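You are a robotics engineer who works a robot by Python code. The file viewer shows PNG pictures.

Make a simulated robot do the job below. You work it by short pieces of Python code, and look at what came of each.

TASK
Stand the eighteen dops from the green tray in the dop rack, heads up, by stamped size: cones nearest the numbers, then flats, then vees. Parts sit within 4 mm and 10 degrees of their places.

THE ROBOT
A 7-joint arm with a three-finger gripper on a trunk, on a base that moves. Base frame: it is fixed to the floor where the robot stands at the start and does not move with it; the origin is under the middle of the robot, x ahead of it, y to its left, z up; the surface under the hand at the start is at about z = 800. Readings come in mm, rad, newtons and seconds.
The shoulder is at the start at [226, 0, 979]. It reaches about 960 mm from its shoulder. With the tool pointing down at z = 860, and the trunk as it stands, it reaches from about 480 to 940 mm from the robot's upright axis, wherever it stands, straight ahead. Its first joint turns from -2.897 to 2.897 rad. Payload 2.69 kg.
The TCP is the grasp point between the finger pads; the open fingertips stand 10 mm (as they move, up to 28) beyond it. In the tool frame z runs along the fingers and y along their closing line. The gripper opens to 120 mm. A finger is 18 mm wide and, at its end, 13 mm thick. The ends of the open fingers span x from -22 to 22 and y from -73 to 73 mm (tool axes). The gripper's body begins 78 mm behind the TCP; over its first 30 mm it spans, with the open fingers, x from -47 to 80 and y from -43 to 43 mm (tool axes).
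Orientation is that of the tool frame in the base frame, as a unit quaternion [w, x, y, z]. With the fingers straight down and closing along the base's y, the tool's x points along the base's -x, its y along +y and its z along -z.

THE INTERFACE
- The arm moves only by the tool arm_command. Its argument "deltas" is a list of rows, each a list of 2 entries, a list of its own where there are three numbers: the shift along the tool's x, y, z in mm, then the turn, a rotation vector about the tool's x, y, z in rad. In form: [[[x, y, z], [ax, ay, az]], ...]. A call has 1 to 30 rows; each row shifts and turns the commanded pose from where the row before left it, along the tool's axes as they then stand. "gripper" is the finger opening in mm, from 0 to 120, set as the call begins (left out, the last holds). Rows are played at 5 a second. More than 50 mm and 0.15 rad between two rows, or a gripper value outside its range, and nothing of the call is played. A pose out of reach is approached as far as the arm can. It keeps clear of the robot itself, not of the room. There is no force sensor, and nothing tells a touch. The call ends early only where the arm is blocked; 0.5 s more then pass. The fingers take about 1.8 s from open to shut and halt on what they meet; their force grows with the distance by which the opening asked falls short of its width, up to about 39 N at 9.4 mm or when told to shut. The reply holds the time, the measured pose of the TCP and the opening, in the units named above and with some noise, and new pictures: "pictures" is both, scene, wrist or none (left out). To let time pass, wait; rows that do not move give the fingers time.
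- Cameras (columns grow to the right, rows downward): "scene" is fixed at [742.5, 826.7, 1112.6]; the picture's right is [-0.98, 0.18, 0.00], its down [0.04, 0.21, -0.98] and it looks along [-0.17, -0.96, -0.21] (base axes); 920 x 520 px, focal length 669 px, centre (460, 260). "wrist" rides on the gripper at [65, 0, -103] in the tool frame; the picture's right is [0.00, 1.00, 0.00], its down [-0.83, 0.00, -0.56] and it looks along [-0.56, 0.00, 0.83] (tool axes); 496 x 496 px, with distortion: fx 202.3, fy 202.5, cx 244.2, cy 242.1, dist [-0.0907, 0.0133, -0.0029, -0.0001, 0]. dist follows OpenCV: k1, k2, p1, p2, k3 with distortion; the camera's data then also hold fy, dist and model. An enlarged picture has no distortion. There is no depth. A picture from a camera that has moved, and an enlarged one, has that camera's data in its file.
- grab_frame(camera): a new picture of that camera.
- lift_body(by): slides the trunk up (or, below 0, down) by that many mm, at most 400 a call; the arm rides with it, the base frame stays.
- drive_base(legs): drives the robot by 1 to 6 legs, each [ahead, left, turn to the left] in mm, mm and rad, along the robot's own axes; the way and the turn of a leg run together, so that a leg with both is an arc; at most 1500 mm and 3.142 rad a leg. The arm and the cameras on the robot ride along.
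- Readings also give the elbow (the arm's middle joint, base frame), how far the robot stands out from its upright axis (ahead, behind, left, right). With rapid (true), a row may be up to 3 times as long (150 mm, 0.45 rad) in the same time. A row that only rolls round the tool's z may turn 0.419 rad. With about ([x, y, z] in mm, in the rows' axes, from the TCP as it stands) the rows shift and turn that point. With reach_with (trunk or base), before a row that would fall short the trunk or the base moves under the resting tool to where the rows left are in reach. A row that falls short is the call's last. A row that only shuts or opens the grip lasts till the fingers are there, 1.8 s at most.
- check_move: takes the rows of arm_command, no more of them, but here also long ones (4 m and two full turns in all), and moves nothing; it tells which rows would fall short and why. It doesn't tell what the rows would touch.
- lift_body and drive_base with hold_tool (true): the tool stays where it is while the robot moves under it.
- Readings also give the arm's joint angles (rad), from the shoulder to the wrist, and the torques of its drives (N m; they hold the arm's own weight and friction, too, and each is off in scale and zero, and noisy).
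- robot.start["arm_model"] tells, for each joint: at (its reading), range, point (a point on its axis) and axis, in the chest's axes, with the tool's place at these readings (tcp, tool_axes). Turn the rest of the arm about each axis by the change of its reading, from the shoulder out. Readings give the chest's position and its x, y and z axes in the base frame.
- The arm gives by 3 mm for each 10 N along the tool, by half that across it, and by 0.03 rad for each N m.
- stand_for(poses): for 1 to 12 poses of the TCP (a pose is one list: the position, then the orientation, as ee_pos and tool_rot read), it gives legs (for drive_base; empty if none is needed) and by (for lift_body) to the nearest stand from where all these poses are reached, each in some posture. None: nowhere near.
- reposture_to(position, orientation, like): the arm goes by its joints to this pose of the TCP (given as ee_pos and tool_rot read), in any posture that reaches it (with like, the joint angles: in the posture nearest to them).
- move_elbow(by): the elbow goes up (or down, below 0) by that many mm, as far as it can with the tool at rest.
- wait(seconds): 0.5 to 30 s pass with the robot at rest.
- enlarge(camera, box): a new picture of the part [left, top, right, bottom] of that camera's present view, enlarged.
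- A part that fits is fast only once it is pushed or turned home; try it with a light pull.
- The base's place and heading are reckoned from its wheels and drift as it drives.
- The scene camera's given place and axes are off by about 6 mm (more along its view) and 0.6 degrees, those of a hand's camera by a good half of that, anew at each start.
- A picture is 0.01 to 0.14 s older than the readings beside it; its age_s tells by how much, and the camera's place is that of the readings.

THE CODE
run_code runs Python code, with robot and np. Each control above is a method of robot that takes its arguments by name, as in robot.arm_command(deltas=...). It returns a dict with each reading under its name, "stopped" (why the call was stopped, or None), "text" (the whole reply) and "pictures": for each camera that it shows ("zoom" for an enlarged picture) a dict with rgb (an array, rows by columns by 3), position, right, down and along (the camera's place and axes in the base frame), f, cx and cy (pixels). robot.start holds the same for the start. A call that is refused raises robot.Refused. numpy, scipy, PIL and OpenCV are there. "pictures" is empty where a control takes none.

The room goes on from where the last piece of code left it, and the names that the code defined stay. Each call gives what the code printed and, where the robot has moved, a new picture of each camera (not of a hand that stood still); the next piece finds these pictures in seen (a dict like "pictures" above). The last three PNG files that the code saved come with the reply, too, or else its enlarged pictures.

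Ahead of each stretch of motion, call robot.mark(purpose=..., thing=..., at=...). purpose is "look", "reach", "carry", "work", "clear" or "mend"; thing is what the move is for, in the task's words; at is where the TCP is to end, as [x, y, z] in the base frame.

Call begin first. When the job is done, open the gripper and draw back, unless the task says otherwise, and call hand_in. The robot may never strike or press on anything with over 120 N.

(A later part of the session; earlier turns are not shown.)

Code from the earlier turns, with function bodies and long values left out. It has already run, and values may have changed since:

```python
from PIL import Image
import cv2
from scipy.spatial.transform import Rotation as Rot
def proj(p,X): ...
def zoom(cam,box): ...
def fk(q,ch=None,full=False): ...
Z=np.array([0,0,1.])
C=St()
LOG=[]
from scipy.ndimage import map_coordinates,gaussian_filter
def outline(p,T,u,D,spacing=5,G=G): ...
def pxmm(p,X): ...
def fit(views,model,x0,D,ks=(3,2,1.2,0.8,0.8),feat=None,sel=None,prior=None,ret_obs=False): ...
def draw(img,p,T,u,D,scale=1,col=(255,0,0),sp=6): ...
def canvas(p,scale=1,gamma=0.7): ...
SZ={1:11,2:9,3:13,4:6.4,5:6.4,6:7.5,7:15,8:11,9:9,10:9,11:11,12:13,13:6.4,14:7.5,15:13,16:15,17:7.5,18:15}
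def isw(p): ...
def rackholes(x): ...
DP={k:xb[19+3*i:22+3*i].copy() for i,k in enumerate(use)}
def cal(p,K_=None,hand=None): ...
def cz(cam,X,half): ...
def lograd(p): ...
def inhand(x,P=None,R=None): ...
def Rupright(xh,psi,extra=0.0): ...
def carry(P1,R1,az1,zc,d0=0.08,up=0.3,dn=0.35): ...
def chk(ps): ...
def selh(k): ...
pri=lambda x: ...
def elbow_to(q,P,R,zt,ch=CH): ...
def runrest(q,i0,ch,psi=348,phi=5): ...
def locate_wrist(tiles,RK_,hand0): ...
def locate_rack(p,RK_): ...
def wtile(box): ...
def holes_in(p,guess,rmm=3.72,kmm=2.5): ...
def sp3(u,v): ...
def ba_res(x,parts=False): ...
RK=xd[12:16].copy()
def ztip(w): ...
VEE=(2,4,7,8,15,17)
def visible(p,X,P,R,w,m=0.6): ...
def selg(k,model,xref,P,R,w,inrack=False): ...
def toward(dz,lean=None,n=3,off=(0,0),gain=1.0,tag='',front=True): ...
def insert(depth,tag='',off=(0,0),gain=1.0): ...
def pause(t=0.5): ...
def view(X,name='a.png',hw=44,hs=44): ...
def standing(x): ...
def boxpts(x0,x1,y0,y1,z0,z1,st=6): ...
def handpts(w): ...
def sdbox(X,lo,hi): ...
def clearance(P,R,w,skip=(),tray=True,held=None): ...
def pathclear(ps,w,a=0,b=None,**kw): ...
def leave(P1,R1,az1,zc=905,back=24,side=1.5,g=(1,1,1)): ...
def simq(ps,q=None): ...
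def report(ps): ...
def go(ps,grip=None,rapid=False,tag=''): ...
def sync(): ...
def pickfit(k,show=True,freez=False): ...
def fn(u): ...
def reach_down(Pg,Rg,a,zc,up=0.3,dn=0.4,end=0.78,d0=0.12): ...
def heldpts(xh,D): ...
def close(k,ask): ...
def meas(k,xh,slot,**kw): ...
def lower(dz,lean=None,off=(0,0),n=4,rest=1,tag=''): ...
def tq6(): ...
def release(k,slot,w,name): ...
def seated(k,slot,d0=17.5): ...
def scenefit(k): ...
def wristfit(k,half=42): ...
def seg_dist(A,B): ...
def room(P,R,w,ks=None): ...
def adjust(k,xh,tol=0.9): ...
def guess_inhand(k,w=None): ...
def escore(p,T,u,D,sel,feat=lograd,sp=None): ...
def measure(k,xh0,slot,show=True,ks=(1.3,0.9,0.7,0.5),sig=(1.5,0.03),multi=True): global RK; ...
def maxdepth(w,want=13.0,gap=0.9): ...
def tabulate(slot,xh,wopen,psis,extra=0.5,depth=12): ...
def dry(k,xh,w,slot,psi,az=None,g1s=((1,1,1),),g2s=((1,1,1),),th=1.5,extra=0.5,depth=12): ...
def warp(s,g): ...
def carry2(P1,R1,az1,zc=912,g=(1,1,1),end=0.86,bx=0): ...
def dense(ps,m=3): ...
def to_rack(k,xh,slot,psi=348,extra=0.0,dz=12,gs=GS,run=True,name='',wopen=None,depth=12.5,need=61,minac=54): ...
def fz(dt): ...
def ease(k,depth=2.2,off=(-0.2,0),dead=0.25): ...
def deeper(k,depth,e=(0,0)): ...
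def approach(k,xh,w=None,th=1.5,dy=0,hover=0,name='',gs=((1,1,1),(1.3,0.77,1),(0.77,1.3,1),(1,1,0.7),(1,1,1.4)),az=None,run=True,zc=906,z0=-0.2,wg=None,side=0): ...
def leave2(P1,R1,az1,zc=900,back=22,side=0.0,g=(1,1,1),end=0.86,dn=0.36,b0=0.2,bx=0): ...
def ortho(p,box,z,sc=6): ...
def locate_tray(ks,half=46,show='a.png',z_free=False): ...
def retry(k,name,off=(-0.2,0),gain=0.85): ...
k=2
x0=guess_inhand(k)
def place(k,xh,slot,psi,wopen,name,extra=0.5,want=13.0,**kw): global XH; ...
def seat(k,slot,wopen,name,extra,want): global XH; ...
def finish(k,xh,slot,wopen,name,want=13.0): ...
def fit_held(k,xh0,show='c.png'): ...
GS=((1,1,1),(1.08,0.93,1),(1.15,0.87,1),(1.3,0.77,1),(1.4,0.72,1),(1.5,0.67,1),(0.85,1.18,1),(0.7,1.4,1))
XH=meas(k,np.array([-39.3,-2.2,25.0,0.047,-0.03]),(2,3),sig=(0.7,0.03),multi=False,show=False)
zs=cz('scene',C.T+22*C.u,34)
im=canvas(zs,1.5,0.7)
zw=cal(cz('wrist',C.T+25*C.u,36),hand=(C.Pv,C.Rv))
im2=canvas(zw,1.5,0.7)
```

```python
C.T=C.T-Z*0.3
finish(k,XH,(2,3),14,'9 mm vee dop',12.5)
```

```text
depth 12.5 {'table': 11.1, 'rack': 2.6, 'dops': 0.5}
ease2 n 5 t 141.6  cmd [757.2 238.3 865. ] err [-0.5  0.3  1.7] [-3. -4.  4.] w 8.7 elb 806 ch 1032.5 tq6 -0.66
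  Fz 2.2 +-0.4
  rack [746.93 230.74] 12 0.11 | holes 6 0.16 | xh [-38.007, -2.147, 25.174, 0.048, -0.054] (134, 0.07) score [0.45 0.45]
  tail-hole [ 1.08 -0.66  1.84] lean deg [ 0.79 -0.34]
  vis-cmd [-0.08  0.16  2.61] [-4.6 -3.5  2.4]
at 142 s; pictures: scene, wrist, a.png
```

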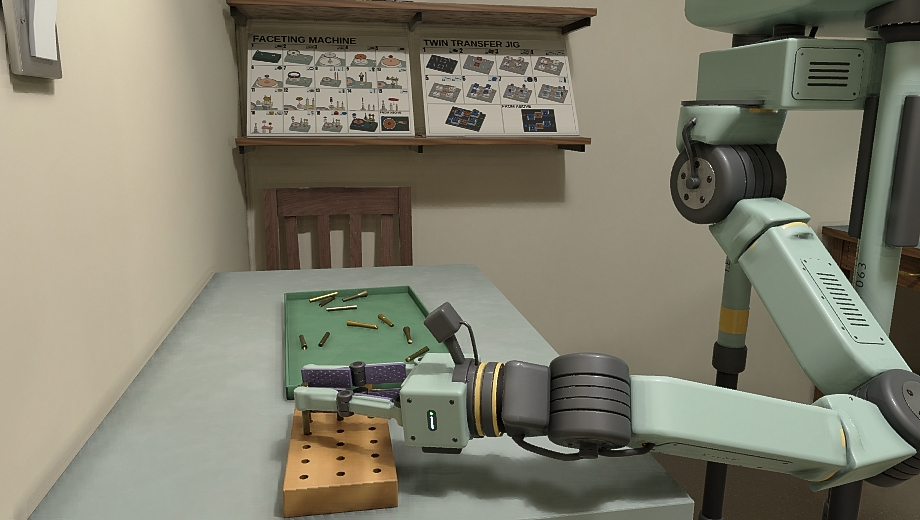

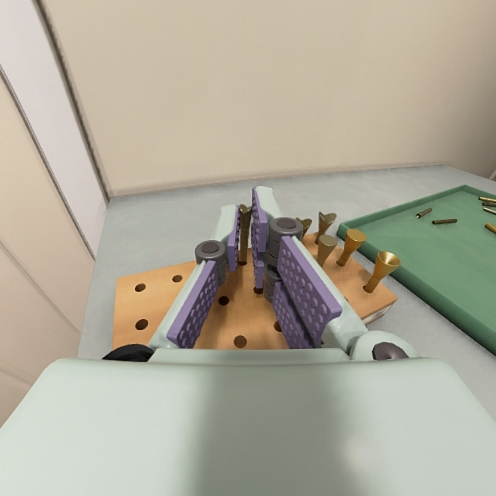

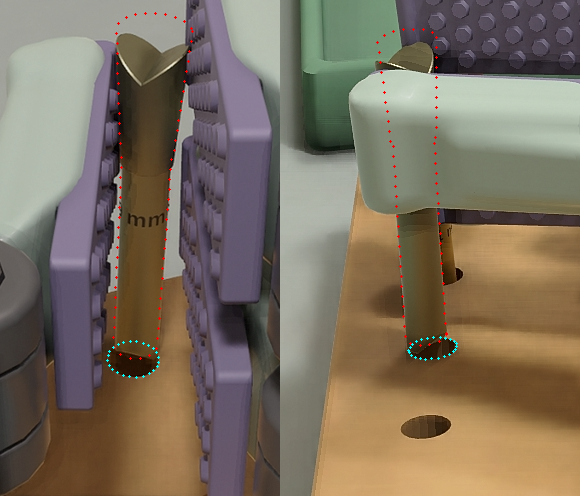

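```python
if retry(k,'9 mm vee dop',off=(-0.1,0),gain=0.8):
    robot.mark(purpose='carry',thing='9 mm vee dop',at=(C.P-Z*10.7).tolist())
    if deeper(k,12.5,e=(-0.1,0)): release(k,(2,3),14,'9 mm vee dop')
else: meas(k,XH+[-0.5,0,0,0,0],(2,3),multi=False,sig=(0.2,0.02))
```

```text
retry2 n 6 t 142.9  cmd [756.3 238.8 865. ] err [-0.8  1.8  0.5] [-1. -4.  3.] w 8.7 elb 807 ch 1032.4 tq6 -1.02
  Fz 0.3
deep2 n 4 t 144.0  cmd [756.2 238.8 854.3] err [ 0.3 -0.   0.5] [-2. -3.  4.] w 8.7 elb 801 ch 1032.4 tq6 -1.0
  Fz 0.4
open2 n 1 t 144.6  cmd [756.2 238.8 854.3] err [ 0.2 -0.   0.6] [-2. -3.  1.] w 14.0 elb 801 ch 1032.5 tq6 -0.91
  seated [ -0.06  -0.19 -17.51] [-1.94  1.47] (77, 0.03)
at 145 s; pictures: scene, wrist, a.png
```

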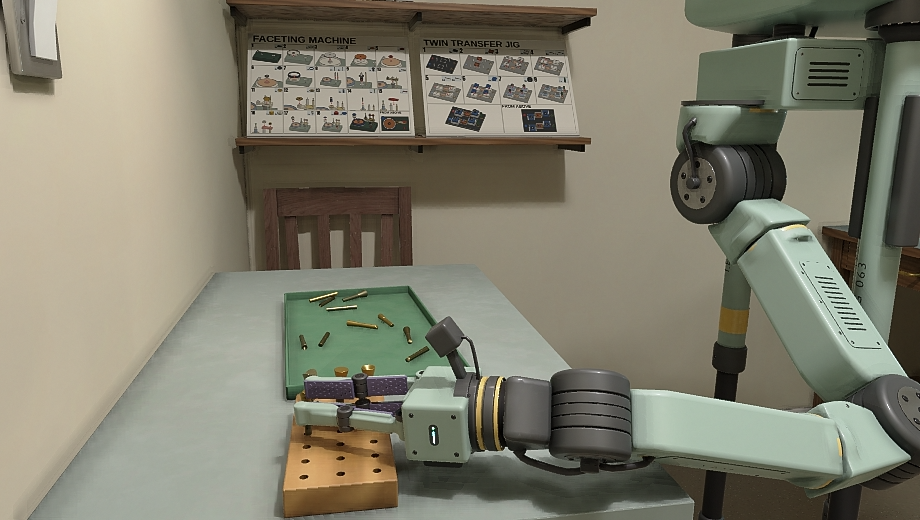

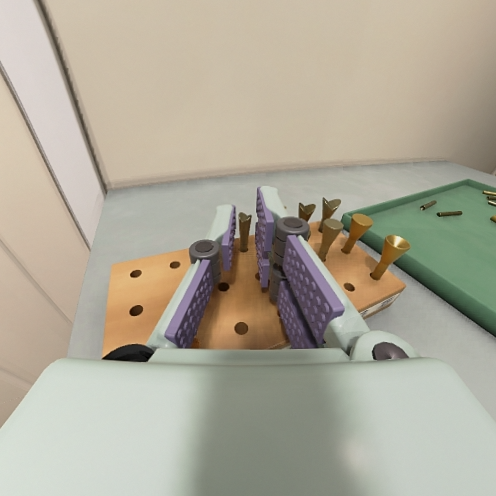

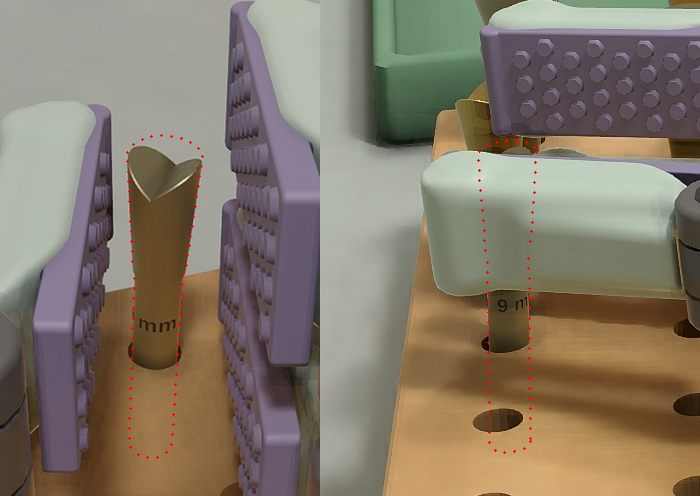

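```python
rowsA=[];ys=[];tags=[];sg=None
for L in LOG:
    if 'Q' in L:
        dq=np.diff(L['Q'],axis=0)
        if sg is None: sg=np.zeros(7)
        for d in dq:
            if np.abs(d).max()>1e-4: sg=np.clip(sg+d/0.002,-1,1)
    if 'Pv' in L and 'Q' in L and not L['tag'].startswith('ease'):
        p,r,pts,axs=fk(L['q'],L['ch'],True);J=np.vstack([np.cross(axs,p-pts).T,axs.T*150])
        y=np.r_[L['Pv']-L['P'],150*Rot.from_matrix(L['Rv']@L['R'].T).as_rotvec()]
        rowsA.append(np.hstack([J*sg*1e-3,np.eye(6)]));ys.append(y);tags.append(L['tag']);print(L['tag'],sg.round(1),y.round(2),(L['Pm']-L['P']).round(1),(L['Pc']-L['P']).round(1))
A=np.vstack(rowsA);y=np.concatenate(ys);b=np.linalg.lstsq(A,y,rcond=None)[0];print(b.round(2),'rms before',np.array(ys).std(0).round(2),'after',(y-A@b).reshape(-1,6).std(0).round(2))
```

```text
carry16 [-1.  -1.   1.  -1.   0.1 -1.   1. ] [ 0.28 -0.91  0.53  0.05 -0.04  0.11] [ 0.5 -0.6  1. ] [ 0.7 -0.6  0.2]
near16 [-1.  -1.   1.  -1.  -0.7 -1.   1. ] [ 0.05 -0.72  0.66 -0.29  0.32  0.11] [-0.9 -0.3  0.7] [ 0.5 -0.9 -0.2]
carry18 [-1.  -1.   1.  -1.   0.3 -1.   1. ] [-0.05  0.21 -0.61 -0.14  0.13  0.1 ] [-0.5 -0.2 -1.4] [ 1.3 -0.5 -0.3]
near18 [-1.   0.8  1.  -1.   1.  -1.   1. ] [ 0.44  0.15 -0.25 -1.14 -0.48  0.24] [ 0.2  0.3 -1.3] [ 0.4  0.3 -1.7]
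carry15 [-1. -1.  1. -1. -1.  1.  1.] [ 0.83  0.3  -0.45 -1.19 -0.54  0.09] [ 0.9 -0.3 -1.8] [ 1.1 -0.3 -1.6]
near15 [-1. -1.  1. -1. -1.  1.  1.] [ 0.84  0.75 -0.58 -0.81  0.56  0.14] [0.6 2.7 0.3] [ 1.6  0.7 -0.8]
carry12 [-1.  -1.   1.  -1.  -0.2  1.   1. ] [ 0.52  0.07 -0.47 -0.25  0.25 -0.48] [ 0.6  0.3 -0.3] [ 1.9 -0.2 -1.5]
near12 [-1.  -1.   1.  -1.  -0.5  1.   1. ] [ 1.05  0.55  0.03 -0.18  0.05 -0.58] [ 0.4 -0.   0.1] [ 1.9 -1.  -0.9]
carry8 [-1. -1.  1. -1. -1.  1.  1.] [ 0.56  0.52  0.59 -0.27 -0.76 -0.69] [0.9 0.7 1.1] [ 2.2 -0.2 -1.4]
near8 [-1. -1.  1. -1. -1.  1.  1.] [ 0.72  1.05  0.15  0.08  0.14 -0.68] [ 1.4  1.4 -0.1] [ 2.   0.6 -0.7]
carry1 [-1.  -1.   1.  -1.   0.1  1.   1. ] [ 0.22  0.69 -0.28 -0.07 -0.37  0.01] [-0.3  1.4  0.1] [ 0.5 -0.5 -1.3]
near1 [-1.  -1.   1.  -1.   0.8  1.   1. ] [ 0.39  0.87  0.41 -1.2  -0.32 -0.06] [0.6 1.4 0. ] [ 1.6 -1.2 -0. ]
carry2 [-1. -1.  1. -1. -1.  1.  1.] [-0.83  0.16  0.32 -0.36 -0.32  0.37] [-0.7 -0.1  0.5] [0.5 0.1 0.1]
near2 [-1. -1.  1. -1. -1.  1.  1.] [-1.22  0.74  0.26 -0.7  -0.37  0.39] [-1.6  0.9  1.2] [-0.8 -0.2 -0.9]
[ 12.5    0.01  -4.02 -10.3   -0.43  -1.44  -3.68   3.69  -3.15  -4.99  -0.44   1.06  -1.34] rms before [0.61 0.54 0.44 0.44 0.37 0.36] after [0.53 0.49 0.41 0.44 0.36 0.39]
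at 145 s; pictures: none, as the robot has not moved
```

```python
def aim(cut):
    h=C.R[:2,2]/np.linalg.norm(C.R[:2,2]);return -h*0.45*cut
def seat(k,slot,wopen,name,extra,want,cut=1):
    global XH
    lx,ly=np.degrees(C.u[:2]);h=C.R[:2,2]/np.linalg.norm(C.R[:2,2]);tx,ty=np.clip(lx,extra*h[0]-1.2,extra*h[0]+0.8),np.clip(ly,extra*h[1]-1.0,extra*h[1]+1.5)
    lower(1.2,lean=(tx,ty),off=aim(cut),n=4 if np.linalg.norm((C.T-C.H)[:2])<3 else 5,tag='near%d'%k)
    XH=meas(k,XH,slot,sig=(0.5,0.02),multi=False,show='b.png')
    return finish(k,XH,slot,wopen,name,want,cut)
def finish(k,xh,slot,wopen,name,want=13.0,cut=1):
    "from just over the rim: ease in, slide down, let go"
    e=C.T-C.H;off=aim(cut)
    if C.score<0.2 or np.linalg.norm(e[:2]-off)>1.4 or not 0.1<e[2]<3.2: print('  not lined up');return False
    d=maxdepth(wopen,want);u=C.u.copy()
    if ease(k,depth=1.8,off=off):
        if deeper(k,d,e=-u[:2]*(d-1.8)*0.5-off*0.8):
            release(k,slot,wopen,name);return True
    meas(k,xh,slot,multi=False,sig=(0.1,0.02));return False
def place(k,xh,slot,psi,wopen,name,extra=0.5,want=13.0,cut=1,**kw):
    global XH
    if not to_rack(k,xh,slot,psi=psi,extra=extra,name=name,wopen=wopen,depth=want,gs=GS,dz=9,**kw): return
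    XH=meas(k,xh,slot,show='a.png',sig=(0.7,0.015))
    if C.ac<52 or C.score<0.25 or np.linalg.norm((C.T-C.H)[:2])>8: print('  check');return
    return seat(k,slot,wopen,name,extra,want,cut)
k=10;print(wristfit(k)[:2],scenefit(k))
if approach(k,9,th=1.0,name='9 mm flat dop',z0=0.3): pickfit(k)
```

```text
(array([ 4.08,  7.35, -9.77]), (37, 0.18)) (array([-0.16,  0.41,  0.01]), (147, 0.12))
  room {'B-10': 2.5, 'A-10': 3.5, 'S-10': 2.5}
  rows 19 steps [39.23  0.14] qend [-0.52  1.85  1.74  1.69  1.29  1.39 -0.59] armclear 54 267 margin 0.22 j2
  path {'table': (34.9, 5), 'rack': (28.4, 5), 'tray': (52.7, 19), 'dops': (8.2, 6)} [[1.0, 40.0, 62.0], [0.0, 13.0, 47.0], [0.0, 1.0, 31.0], [0.0, -0.0, 16.0]]
reach10 n 19 t 148.7  cmd [ 726.6 -159.4  830.6] err [-0.4  1.4  1.7] [-1. -1.  1.] w 14.0 elb 1107 ch 1031.9 tq6 -0.06
  D 10 moved [ 1.02 -0.34 -0.  ] (181, 0.24) in tool (array([-39.43,   0.17,  24.61]), array([10.53,  0.35, 22.48]))
at 149 s; pictures: scene, wrist, a.png
```

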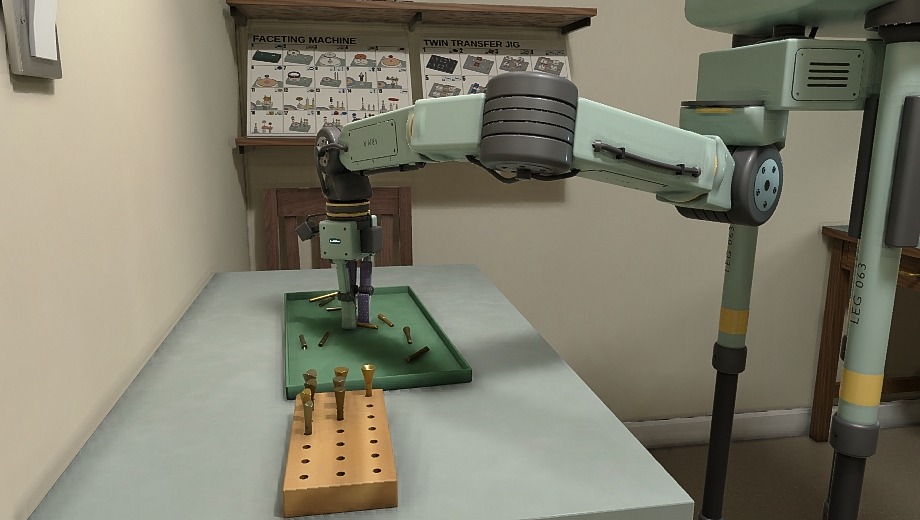

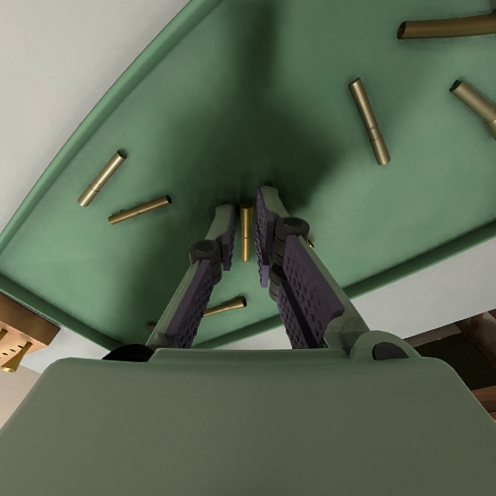

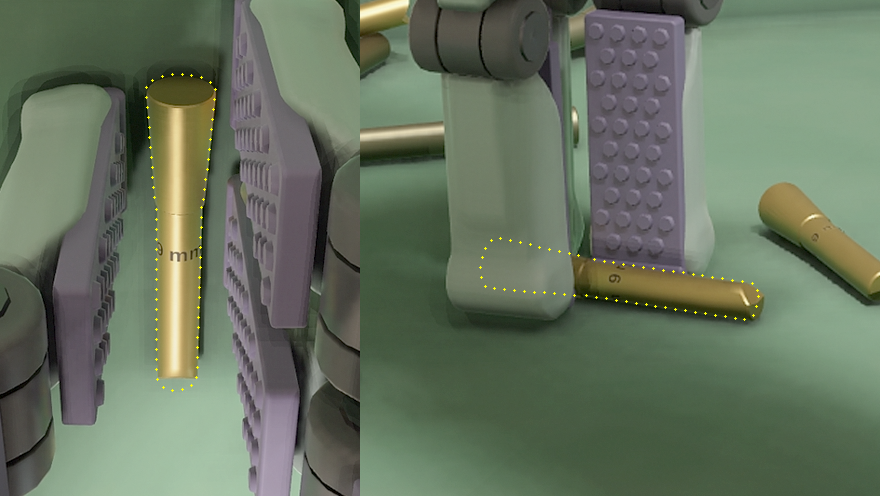

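```python
k=10;x0=guess_inhand(k);x0[0]-=0.5;x0[2]=24.9;close(k,4.8);XH=fit_held(k,x0)
if 6.5<C.w<10: place(k,XH,(1,3),337,14,'9 mm flat dop',extra=2.0,want=13)
```

```text
close10 n 1 t 149.5  cmd [ 726.6 -159.4  830.6] err [ 0.6 -0.4  1.4] [-1. -1.  1.] w 8.9 elb 1107 ch 1031.6 tq6 -0.13
  held [-39.929, 0.751, 24.9, -0.017, -0.043] (59, 0.05) 0.44
  g (1, 1, 1) rows 17 step 0.14 armclear 63 q6min 0.39 mg 0.28 [-1.93  0.91  1.56  1.94  1.18  0.56  1.  ] path {'table': (33.0, 33), 'rack': (9.0, 33), 'tray': (47.1, 17), 'dops': (3.4, 33)} final {'table': 12.5, 'rack': 4.5, 'dops': 0.3}
carry10 n 17 t 153.2  cmd [726.9 239.3 876.8] err [0.4 0.2 0.2] [-3. -1. -1.] w 8.9 elb 819 ch 1031.6 tq6 -1.04
  real armclear at depth 61 [-1.92  0.93  1.52  1.96  1.21  0.57  0.92]
  rack [746.93 230.73] 13 0.11 | holes 6 0.13 | xh [-38.821, 0.935, 24.853, -0.022, -0.045] (185, 0.07) score [0.4  0.46]
  tail-hole [ 0.54 -0.48 10.52] lean deg [ 1.78 -0.17]
  vis-cmd [ 0.58 -0.03  0.35] [-5.5 -0.6 -2.1]
near10 n 5 t 154.3  cmd [726.  239.9 867.4] err [0.7 0.3 1.2] [-1.  0.  0.] w 8.9 elb 810 ch 1031.7 tq6 -0.84
  rack [746.93 230.74] 12 0.11 | holes 6 0.6 | xh [-38.71, 0.956, 25.126, -0.021, -0.049] (177, 0.12) score [0.38 0.39]
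  tail-hole [-0.76  0.33  1.83] lean deg [ 1.64 -0.21]
  vis-cmd [0.06 0.2  0.94] [-4.1  1.3 -1.7]
  depth 13 {'table': 11.3, 'rack': 3.4, 'dops': 0.4}
ease10 n 5 t 155.7  cmd [726.3 239.8 863.8] err [-0.6  1.1 -0.5] [-4.  1. -2.] w 8.9 elb 807 ch 1031.6 tq6 -0.94
  Fz -0.9 +-0.4
deep10 n 4 t 156.8  cmd [726.5 239.7 852.6] err [ 0.9 -1.1  0.9] [-3. -1. -4.] w 8.9 elb 802 ch 1031.6 tq6 -1.01
  Fz -1.0
open10 n 1 t 157.4  cmd [726.5 239.7 852.6] err [ 1.3 -1.   0.9] [-1.  1.  0.] w 14.1 elb 802 ch 1031.6 tq6 -0.79
  seated [ -0.03  -0.07 -18.23] [-1.98  0.72] (118, 0.05)
at 157 s; pictures: scene, wrist, c.png, b.png, a.png
```

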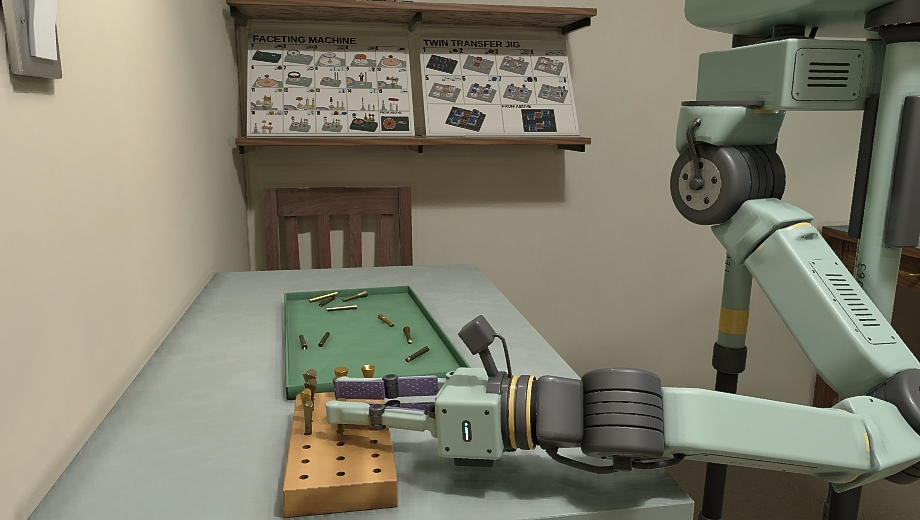

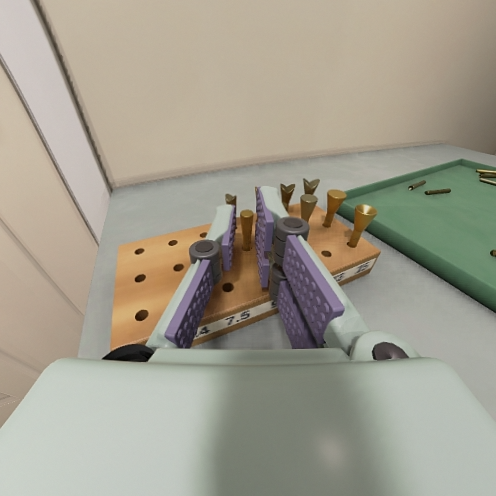

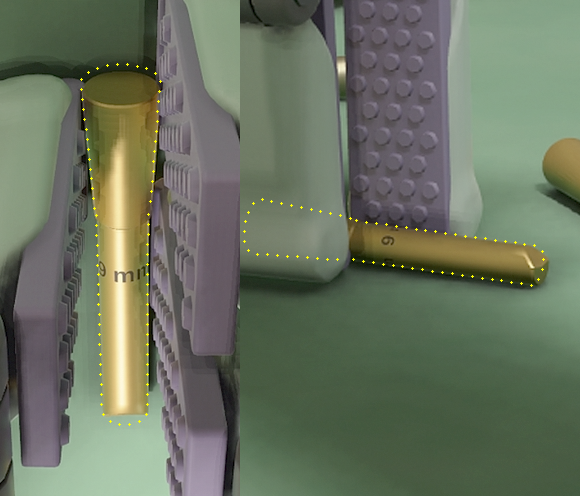

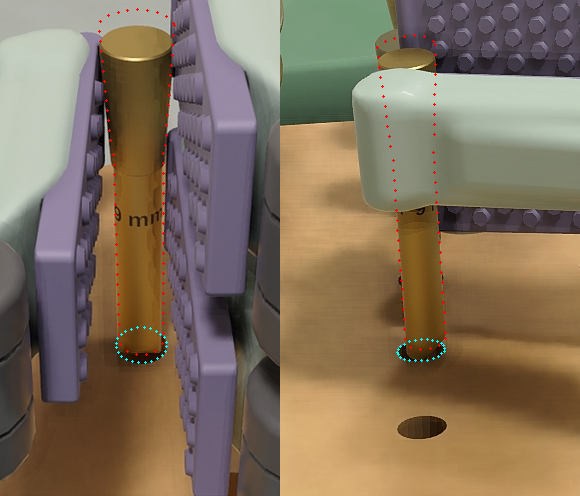

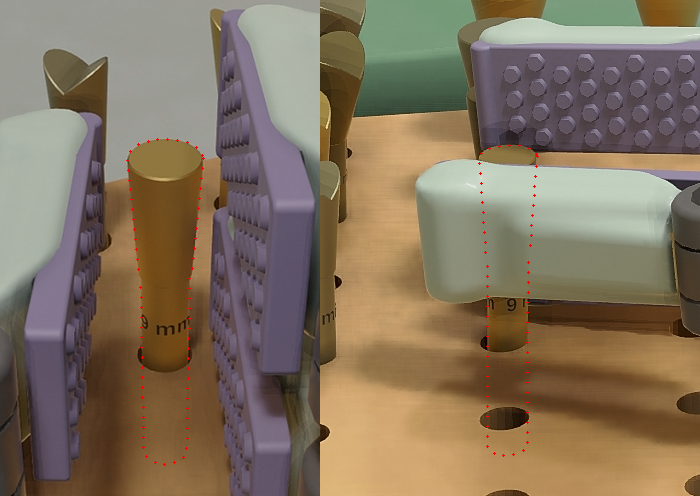

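```python
def axscan(views,md,xh,k,sg,span=3.0,sig=2.0):
    "slide the model along its axis to where its ends meet edges"
    T,u=md(xh);ds=np.arange(-span,span+.01,0.15);tot=np.zeros(len(ds))
    for p in views:
        sc=pxmm(p,T+25*u);o=outline(p,T,u,SZ[k],sc*0.4);ax=proj(p,T+26*u)[0]-proj(p,T+25*u)[0];ax/=np.linalg.norm(ax)
        m=(np.abs(o[:,6:8]@ax)>0.6)&((o[:,0]<0.01)|(o[:,0]>49.99));X=T+np.outer(o[:,0],u)+o[:,1:4]
        m&=visible(p,X,C.Pv,C.Rv,C.w)
        if isw(p): m&=o[:,0]>1
        if k in VEE: m&=o[:,0]<1
        if m.sum()<3: continue
        F=lograd(p)
        for i,d in enumerate(ds):
            uv=proj(p,X[m]+u*d);a=uv+o[m,6:8]*1.5;b=uv-o[m,6:8]*1.5
            g=np.linalg.norm(np.stack([map_coordinates(F[...,c],[a[:,1],a[:,0]],order=1,mode='nearest')-map_coordinates(F[...,c],[b[:,1],b[:,0]],order=1,mode='nearest') for c in range(3)],1),axis=1)
            tot[i]+=np.minimum(g,0.6).sum()
    return ds[(tot*np.exp(-0.5*(ds/sig/1.5)**2)).argmax()] if tot.max()>0 else 0.0
def measure(k,xh0,slot,show=True,ks=(1.3,0.9,0.7,0.5),sig=(1.5,0.03),multi=True,scan=None):
    global RK
    sr=cal(zoom('scene',[260,385,430,490]));rk,n,e=locate_rack(sr,RK)
    if n>=3 and e<0.3: RK=rk
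    tl=[wtile([50,215,200,365]),wtile([185,225,315,355])]
    P,R,nw,ew=locate_wrist(tl,RK,(C.Ph,C.Rh));C.Pv,C.Rv=P,R
    md=lambda x:inhand(x,P,R);T,u=md(xh0);Hh=rackholes(RK)[slot]
    zw=cal(cz('wrist',np.array([T+50*u,T,Hh if T[2]-Hh[2]<8 else T]),44),hand=(P,R));zs=cz('scene',T+18*u,44)
    starts=[xh0.copy()]
    if multi:
        Rr=SZ[k]/2;sl=(Rr-3.175)/(xh0[0]+72);fl=np.array([xh0[0],C.w/2-3.175+sl*(-22-xh0[0])+0.2,xh0[2],-sl,xh0[4]])
        for b in ([xh0,fl,(xh0+fl)/2] if abs(fl[1]-xh0[1])>1.2 else [xh0]):
            for dz in (0,-1.3,1.3):
                if dz or b is not xh0: starts.append(b+[0,0,dz,0,0])
    def run(xh,x0,kks):
        pri=lambda x:0.25*np.array([(x[0]-x0)/0.1,(x[4]-xh0[4])/sig[1]])
        for kk in kks: sg=selg(k,md,xh,P,R,C.w,True);xh,info=fit([zw,zs],md,xh,SZ[k],ks=kk,feat=lograd,sel=sg,prior=pri)
        s_=[a/max(b,1) for a,b in [escore(p,*md(xh),SZ[k],sg) for p in (zw,zs)]];return sum(s_),xh,info,s_,sg
    best=None
    for xh in starts:
        try: r=run(xh,xh0[0],(ks[:2],ks[2:]))
        except ValueError: continue
        if best is None or r[0]>best[0]: best=r
    _,xh,info,s_,sg=best
    if multi if scan is None else scan:
        d=axscan([zw,zs],md,xh,k,sg);xh=xh+np.r_[d,d*xh[3],d*xh[4],0,0];_,xh,info,s_,sg=run(xh,xh[0],(ks[2:],))
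    C.score=min(s_);T,u=md(xh);C.T,C.u,C.H=T,u,Hh
    print('  rack',RK[:2],n,e,'| holes',nw,ew,'| xh',xh.round(3).tolist(),info,'score',np.round(s_,2))
    print('  tail-hole',T-Hh,'lean deg',np.degrees(u[:2]))
    if show:
        ims=[];th=np.linspace(0,2*np.pi,24,endpoint=False);ring=np.stack([np.cos(th),np.sin(th),0*th],1)
        for p in (zw,zs):
            im=canvas(p,gamma=0.85);draw(im,p,T,u,SZ[k],col=(255,0,0),sp=10)
            for q in proj(p,Hh+ring*3.72): cv2.circle(im,tuple(q.round().astype(int).tolist()),1,(0,255,255),-1)
            ims.append(im[:,138:358] if im.shape[1]<500 else im[12:508,350:590])
        Image.fromarray(np.hstack(ims)).save(show if isinstance(show,str) else 'a.png')
    return xh
k=17;print(DP[k]*[1,1,57.3],wristfit(k)[:2],scenefit(k))
if approach(k,6.5,th=0.8,name='7.5 mm vee dop',z0=0.2): pickfit(k)
```

```text
[ 660.49    4.62 -129.5 ] (array([  -0.48,    1.6 , -350.57]), (29, 0.12)) (array([-0.05,  0.49,  0.9 ]), (85, 0.14))
  room {'B-17': 3.3, 'B-wall': 3.5, 'A-17': 3.6, 'S-17': 3.2}
  rows 30 steps [18.38  0.14] qend [-0.99  1.93  1.67  2.14  1.33  1.31  1.16] armclear 59 266 margin 0.18 j2
  path {'table': (18.1, 5), 'rack': (10.1, 5), 'tray': (28.7, 47), 'dops': (4.3, 5)} [[0.0, 1.0, 34.0], [0.0, -0.0, 23.0], [0.0, -0.0, 14.0], [0.0, -0.0, 7.0]]
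reach17 n 30 t 163.8  cmd [632.6 -29.2 830.5] err [0.6 1.1 0.9] [-2. -0. -3.] w 14.1 elb 1133 ch 1032.8 tq6 -0.14
  D 17 moved [-0.   -0.9   0.19] (159, 0.16) in tool (array([-42.21,  -0.66,  23.96]), array([ 7.77, -0.85, 22.77]))
at 164 s; pictures: scene, wrist, a.png
```

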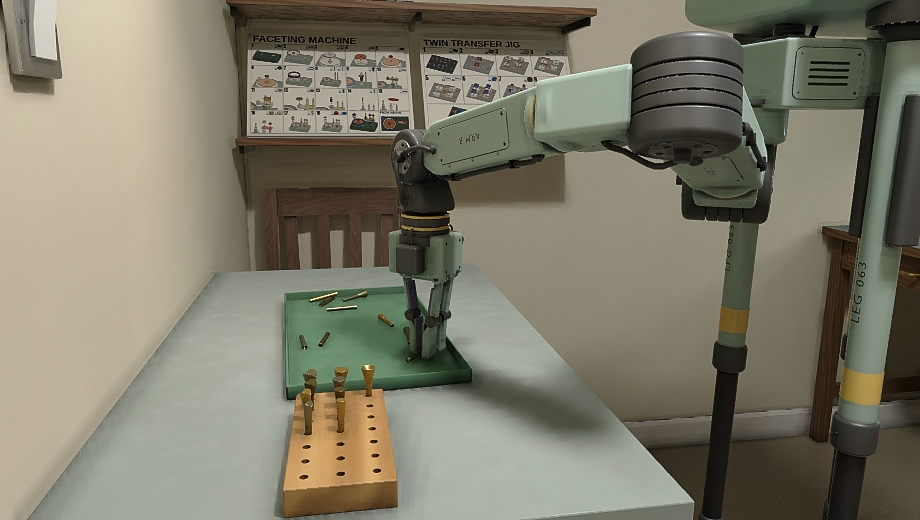

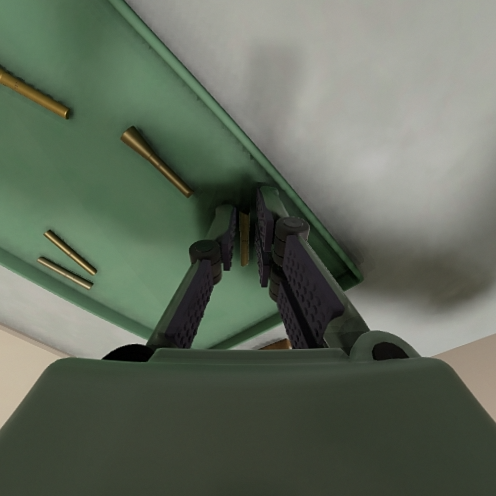

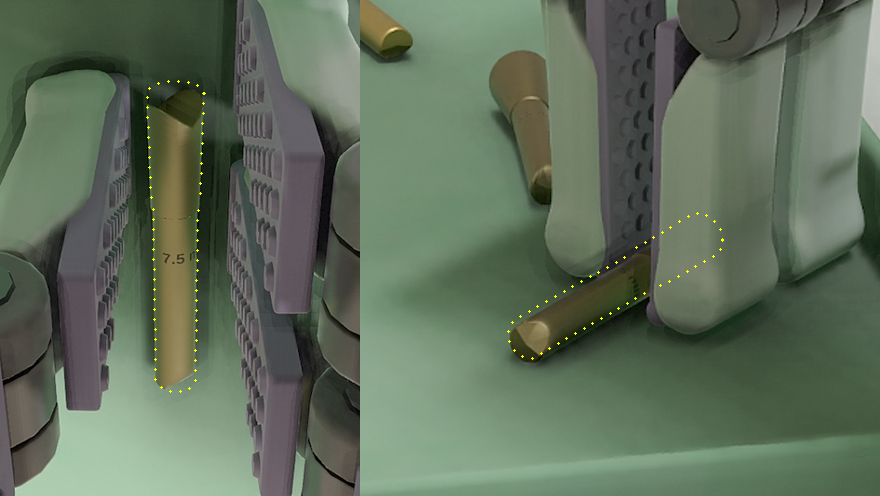

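```python
k=17;x0=guess_inhand(k);x0[0]=-43;x0[2]=24.3;close(k,3.3);XH=fit_held(k,x0)
tabulate((2,4),XH,12.5,(-14,-18,-22),extra=2.3,depth=13)
if 5.5<C.w<8.5: place(k,XH,(2,4),341,12.5,'7.5 mm vee dop',extra=2.3,want=13,cut=0.6)
```

```text
close17 n 1 t 164.6  cmd [632.6 -29.2 830.5] err [0.4 1.6 0.7] [-3.  2. -3.] w 7.3 elb 1133 ch 1032.8 tq6 -0.16
  held [-43.0, -0.582, 24.3, 0.008, -0.024] (63, 0.08) 0.48
-14 {'table': 14.1, 'rack': 7.9, 'dops': 0.8} palm-rack 13.1
-18 {'table': 14.1, 'rack': 7.9, 'dops': 1.0} palm-rack 9.3
-22 {'table': 14.1, 'rack': 7.9, 'dops': 1.4} palm-rack 8.0
  g (1.5, 0.67, 1) rows 30 step 0.15 armclear 61 q6min 0.29 mg 0.07 [-1.85  0.93  1.53  1.86  1.18  0.48  0.96] path {'table': (33.0, 59), 'rack': (9.0, 59), 'tray': (33.6, 9), 'dops': (3.6, 59)} final {'table': 14.1, 'rack': 7.9, 'dops': 1.1}
carry17 n 30 t 171.1  cmd [756.6 263.5 879.5] err [0.9 1.1 1.7] [-1. -6.  2.] w 7.3 elb 810 ch 1030.9 tq6 -1.06
  real armclear at depth 54 [-1.83  0.9   1.44  1.89  1.3   0.54  0.84]
  rack [746.93 230.73] 11 0.12 | holes 4 0.11 | xh [-42.969, -0.558, 23.909, 0.01, -0.019] (154, 0.09) score [0.49 0.46]
  tail-hole [ 1.11  0.18 10.36] lean deg [ 2.02 -0.76]
  vis-cmd [1.2  0.21 1.16] [-3.3 -6.3  0.5]
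near17 n 5 t 172.2  cmd [755.2 263.4 870.3] err [1.1 0.5 1.7] [-0. -8.  0.] w 7.3 elb 806 ch 1030.9 tq6 -1.06
  rack [746.93 230.74] 10 0.12 | holes 6 0.15 | xh [-42.967, -0.4, 23.364, 0.008, -0.029] (135, 0.09) score [0.44 0.47]
  tail-hole [-0.73  0.39  0.95] lean deg [ 1.53 -0.48]
  vis-cmd [1.29 0.5  0.87] [-3.  -6.4 -0.8]
  depth 13 {'table': 13.2, 'rack': 7.9, 'dops': 1.0}
ease17 n 5 t 173.3  cmd [755.7 263.1 867.6] err [1.1 1.5 1.8] [-0. -8.  0.] w 7.3 elb 802 ch 1030.9 tq6 -0.99
  Fz 0.5 +-0.4
deep17 n 4 t 174.4  cmd [755.7 263.  856.4] err [ 0.2 -0.7  1. ] [ 0. -7.  0.] w 7.3 elb 795 ch 1030.9 tq6 -0.92
  Fz 0.9
open17 n 1 t 175.0  cmd [755.7 263.  856.4] err [ 0.2 -0.9  1. ] [-0. -8.  0.] w 12.4 elb 795 ch 1030.9 tq6 -0.94
  seated [  0.11  -0.29 -15.28] [-2.59 -0.99] (91, 0.06)
at 175 s; pictures: scene, wrist, c.png, b.png, a.png
```

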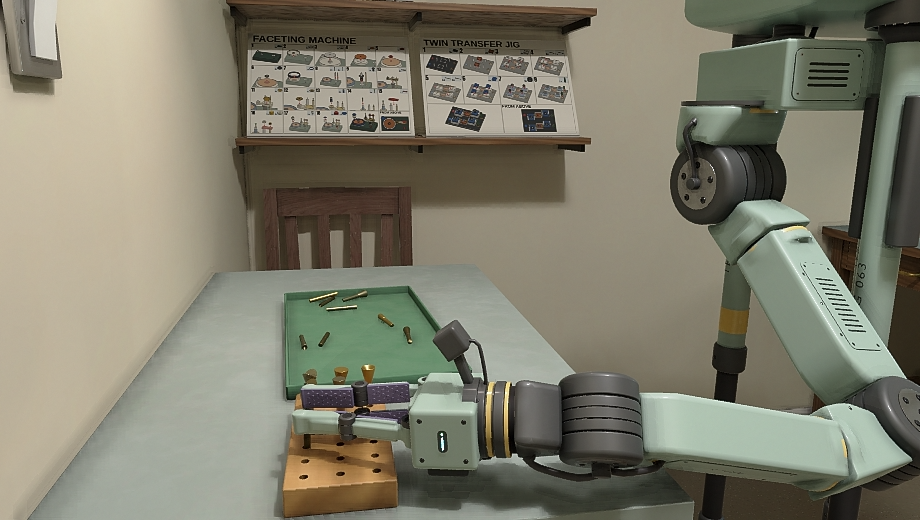

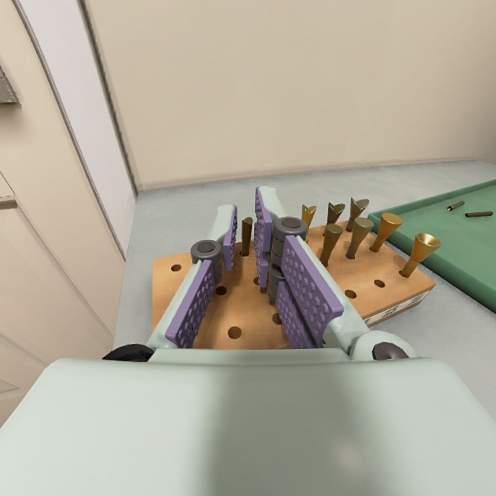

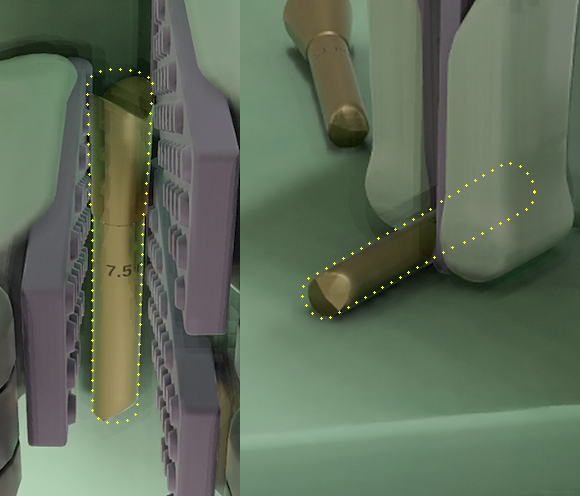

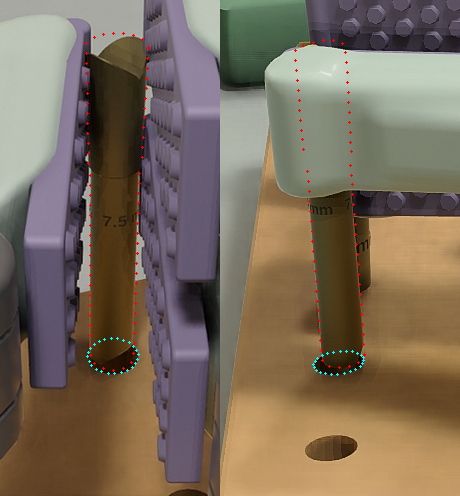

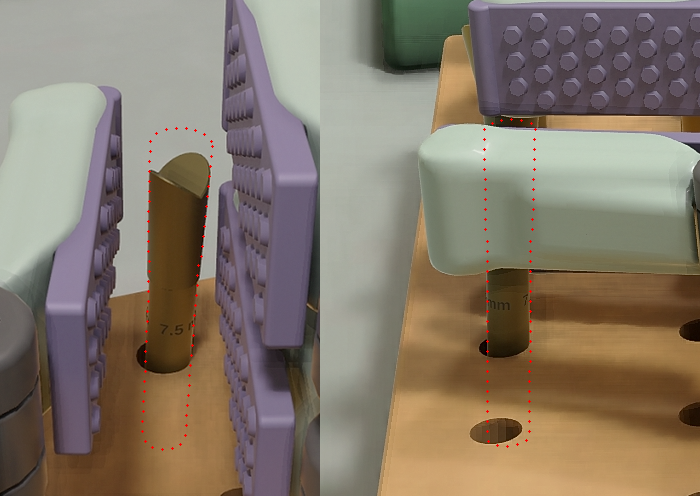

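```python
k=6;print(DP[k]*[1,1,57.3],scenefit(k))
if approach(k,6.5,th=0.8,name='7.5 mm flat dop',z0=0.2): pickfit(k)
```

```text
[ 767.66 -245.71 -172.03] (array([-0.17,  0.41,  0.36]), (161, 0.07))
  room {'B-6': 2.5, 'A-6': 2.9, 'S-6': 2.5}
  rows 30 steps [31.61  0.18] qend [-0.31  1.8   1.72  1.58  1.35  1.42  1.76] armclear 54 266 margin 0.21 j2
  path {'table': (20.2, 5), 'rack': (14.0, 5), 'tray': (28.7, 47), 'dops': (4.6, 5)} [[0.0, 2.0, 34.0], [0.0, 0.0, 23.0], [0.0, 0.0, 14.0], [0.0, 0.0, 7.0]]
reach6 n 30 t 181.3  cmd [ 724.3 -251.8  830.3] err [ 1.5 -0.6  1.2] [-3. -4. -1.] w 12.4 elb 1104 ch 1035.9 tq6 -0.11
  D 6 moved [-0.37 -0.2   0.02] (190, 0.14) in tool (array([-42.28,   0.23,  24.17]), array([ 7.7 ,  0.31, 22.72]))
at 181 s; pictures: scene, wrist, a.png
```

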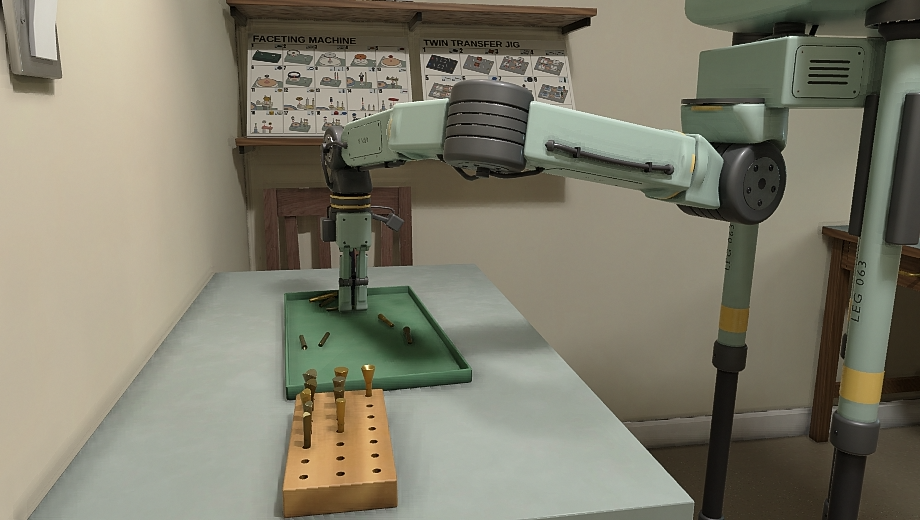

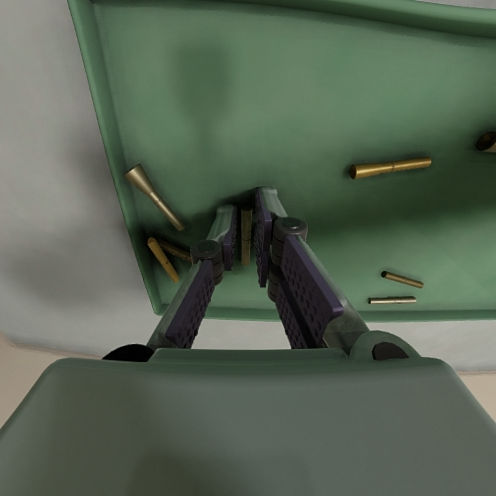

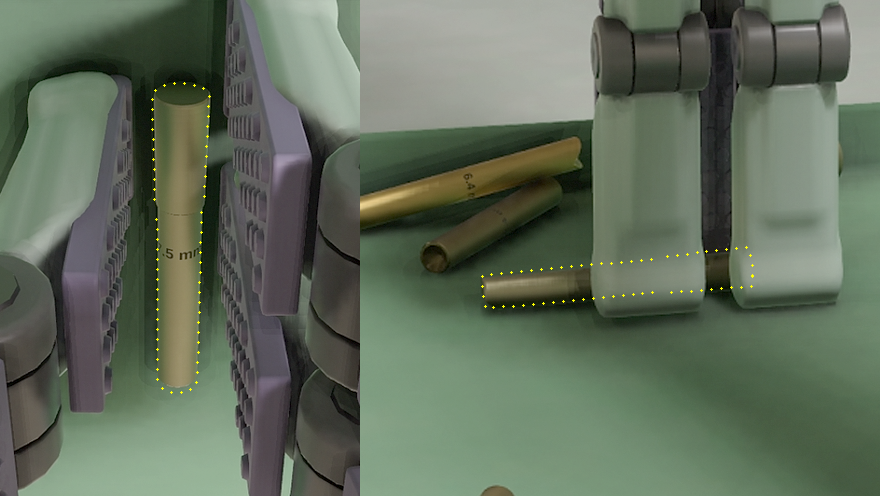

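```python
locate_tray([3,9,13,14],show=None)
corner6=cz('wrist',np.array([[750,-320,806.]]),62)
k=6;x0=guess_inhand(k);x0[0]=-42.6;x0[2]=24.3;close(k,3.3);XH=fit_held(k,x0)
if 5.5<C.w<8.5: place(k,XH,(1,4),341,12.5,'7.5 mm flat dop',extra=2.3,want=13,cut=0)
```

```text
3 [-0.46  0.08 -0.44] (186, 0.05)
    9 [-0.27 -0.84 -0.05] (179, 0.13)
    13 [-0.96 -1.13  0.02] (140, 0.04)
    14 [-1.07 -1.79 -0.03] (157, 0.13)
  hand shift [0.21 0.18 0.37 0.89] vs cmd [ 0.97 -0.13  1.47]
close6 n 1 t 182.1  cmd [ 724.3 -251.8  830.3] err [ 1.4 -0.6  1.1] [-3. -4. -1.] w 7.3 elb 1104 ch 1035.8 tq6 -0.11
  held [-42.6, -0.341, 24.3, 0.006, -0.029] (59, 0.24) 0.49
  g (1, 1, 1) rows 30 step 0.16 armclear 65 q6min 0.37 mg 0.22 [-1.95  0.91  1.56  1.92  1.2   0.52  0.96] path {'table': (33.0, 59), 'rack': (9.0, 59), 'tray': (33.6, 9), 'dops': (3.7, 59)} final {'table': 14.3, 'rack': 7.5, 'dops': 0.7}
carry6 n 30 t 188.4  cmd [726.8 263.6 879.2] err [ 1.2 -0.1 -0.4] [-5. -4.  0.] w 7.3 elb 799 ch 1033.0 tq6 -1.13
  real armclear at depth 59 [-1.93  0.86  1.46  1.95  1.32  0.59  0.83]
  rack [747.06 230.71] 10 0.11 | holes 4 0.12 | xh [-42.61, -0.12, 24.822, -0.001, -0.028] (160, 0.05) score [0.42 0.41]
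  tail-hole [ 1.3  -0.52  8.94] lean deg [2.21 0.03]
  vis-cmd [ 0.92  0.12 -0.11] [-6.8 -2.5  0.8]
near6 n 5 t 189.5  cmd [725.5 264.1 871.5] err [1.2 0.9 1. ] [-3. -4. -1.] w 7.3 elb 797 ch 1033.0 tq6 -1.1
  rack [747.07 230.72] 8 0.11 | holes 5 0.13 | xh [-42.442, -0.025, 24.896, -0.003, -0.035] (169, 0.08) score [0.41 0.43]
  tail-hole [0.17 0.27 2.31] lean deg [1.87 0.23]
  vis-cmd [1.04 0.53 0.84] [-6.8 -2.6 -0.2]
  depth 13 {'table': 13.6, 'rack': 7.4, 'dops': 1.5}
ease6 n 5 t 190.6  cmd [725.3 263.8 867.3] err [0.1 1.1 3.5] [-3. -5.  2.] w 7.3 elb 793 ch 1033.1 tq6 -0.68
  Fz 2.0 +-0.4
  rack [747.05 230.72] 9 0.14 | holes 3 0.1 | xh [-42.379, -0.136, 24.56, 0.002, -0.032] (156, 0.09) score [0.42 0.42]
  tail-hole [-0.56  0.6  -0.4 ] lean deg [ 1.83 -0.18]
  vis-cmd [0.65 0.84 2.12] [-5.5 -4.5  1.3]
at 191 s; pictures: scene, wrist, c.png, b.png, a.png
```

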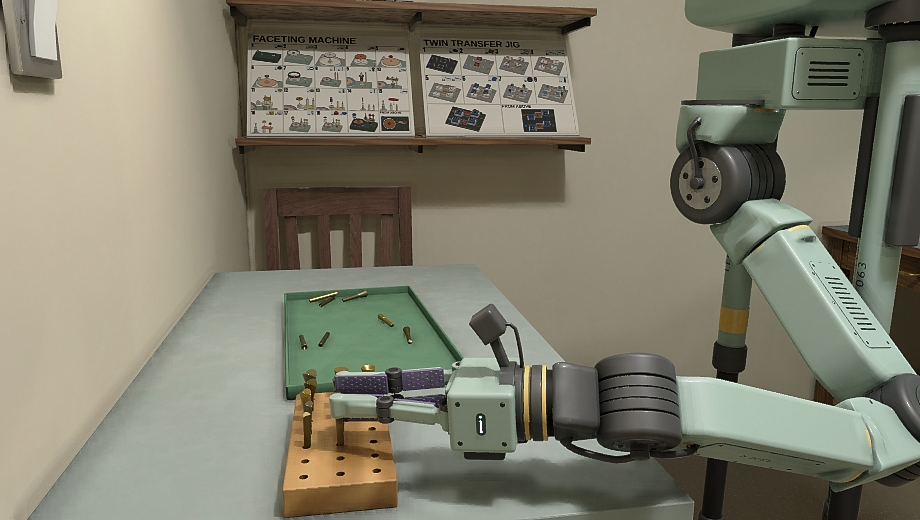

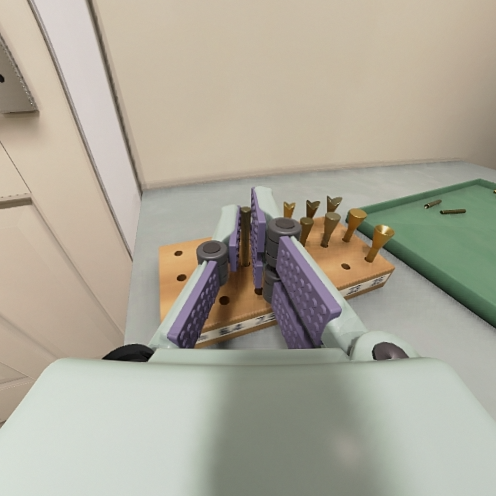

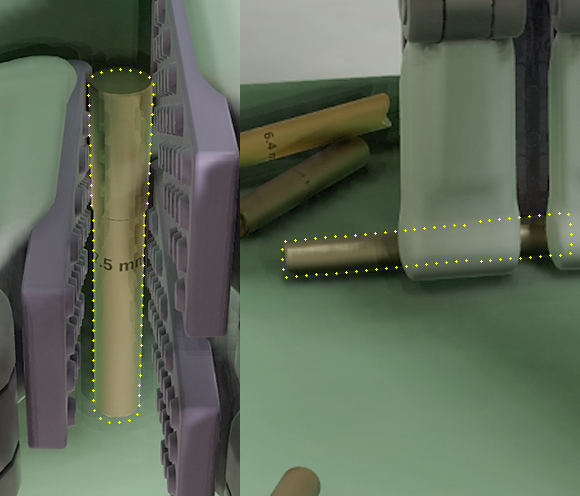

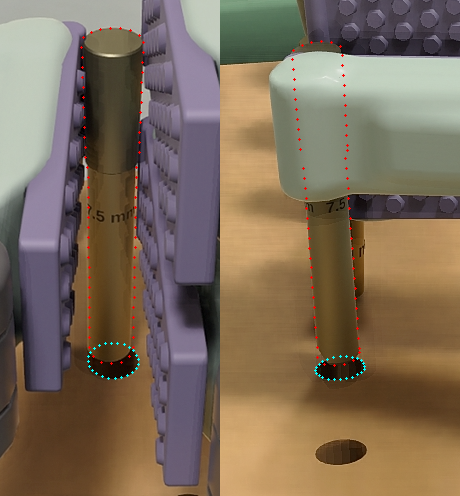

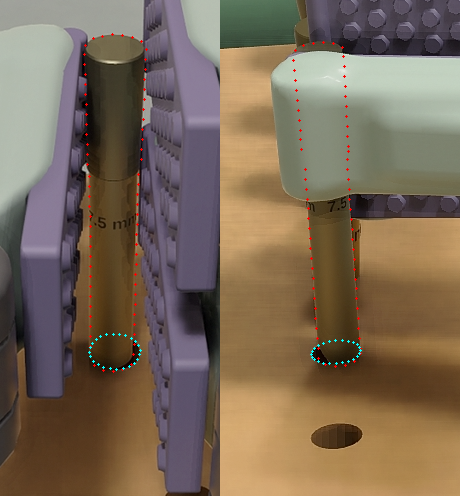

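```python
if retry(k,'7.5 mm flat dop',off=aim(-0.5),gain=0.9):
    robot.mark(purpose='carry',thing='7.5 mm flat dop',at=(C.P-Z*11.2).tolist())
    if deeper(k,13.5,e=(-0.3,0.05)): release(k,(1,4),12.5,'7.5 mm flat dop')
else: meas(k,XH,(1,4),multi=False,sig=(0.2,0.02))
```

```text
retry6 n 6 t 191.9  cmd [726.  263.2 867.3] err [-0.3  0.6  0.1] [-3. -4.  2.] w 7.3 elb 795 ch 1033.0 tq6 -1.0
  Fz -0.1
deep6 n 4 t 193.0  cmd [725.7 263.3 855.6] err [0.7 0.7 0.1] [-3. -4.  2.] w 7.3 elb 785 ch 1033.0 tq6 -0.91
  Fz 0.2
open6 n 1 t 193.6  cmd [725.7 263.3 855.6] err [ 0.7  0.7 -0. ] [-5. -4.  0.] w 12.8 elb 785 ch 1033.0 tq6 -0.96
  seated [ -0.57   0.47 -18.47] [ 3.4  -1.01] (114, 0.06)
at 194 s; pictures: scene, wrist, a.png
```

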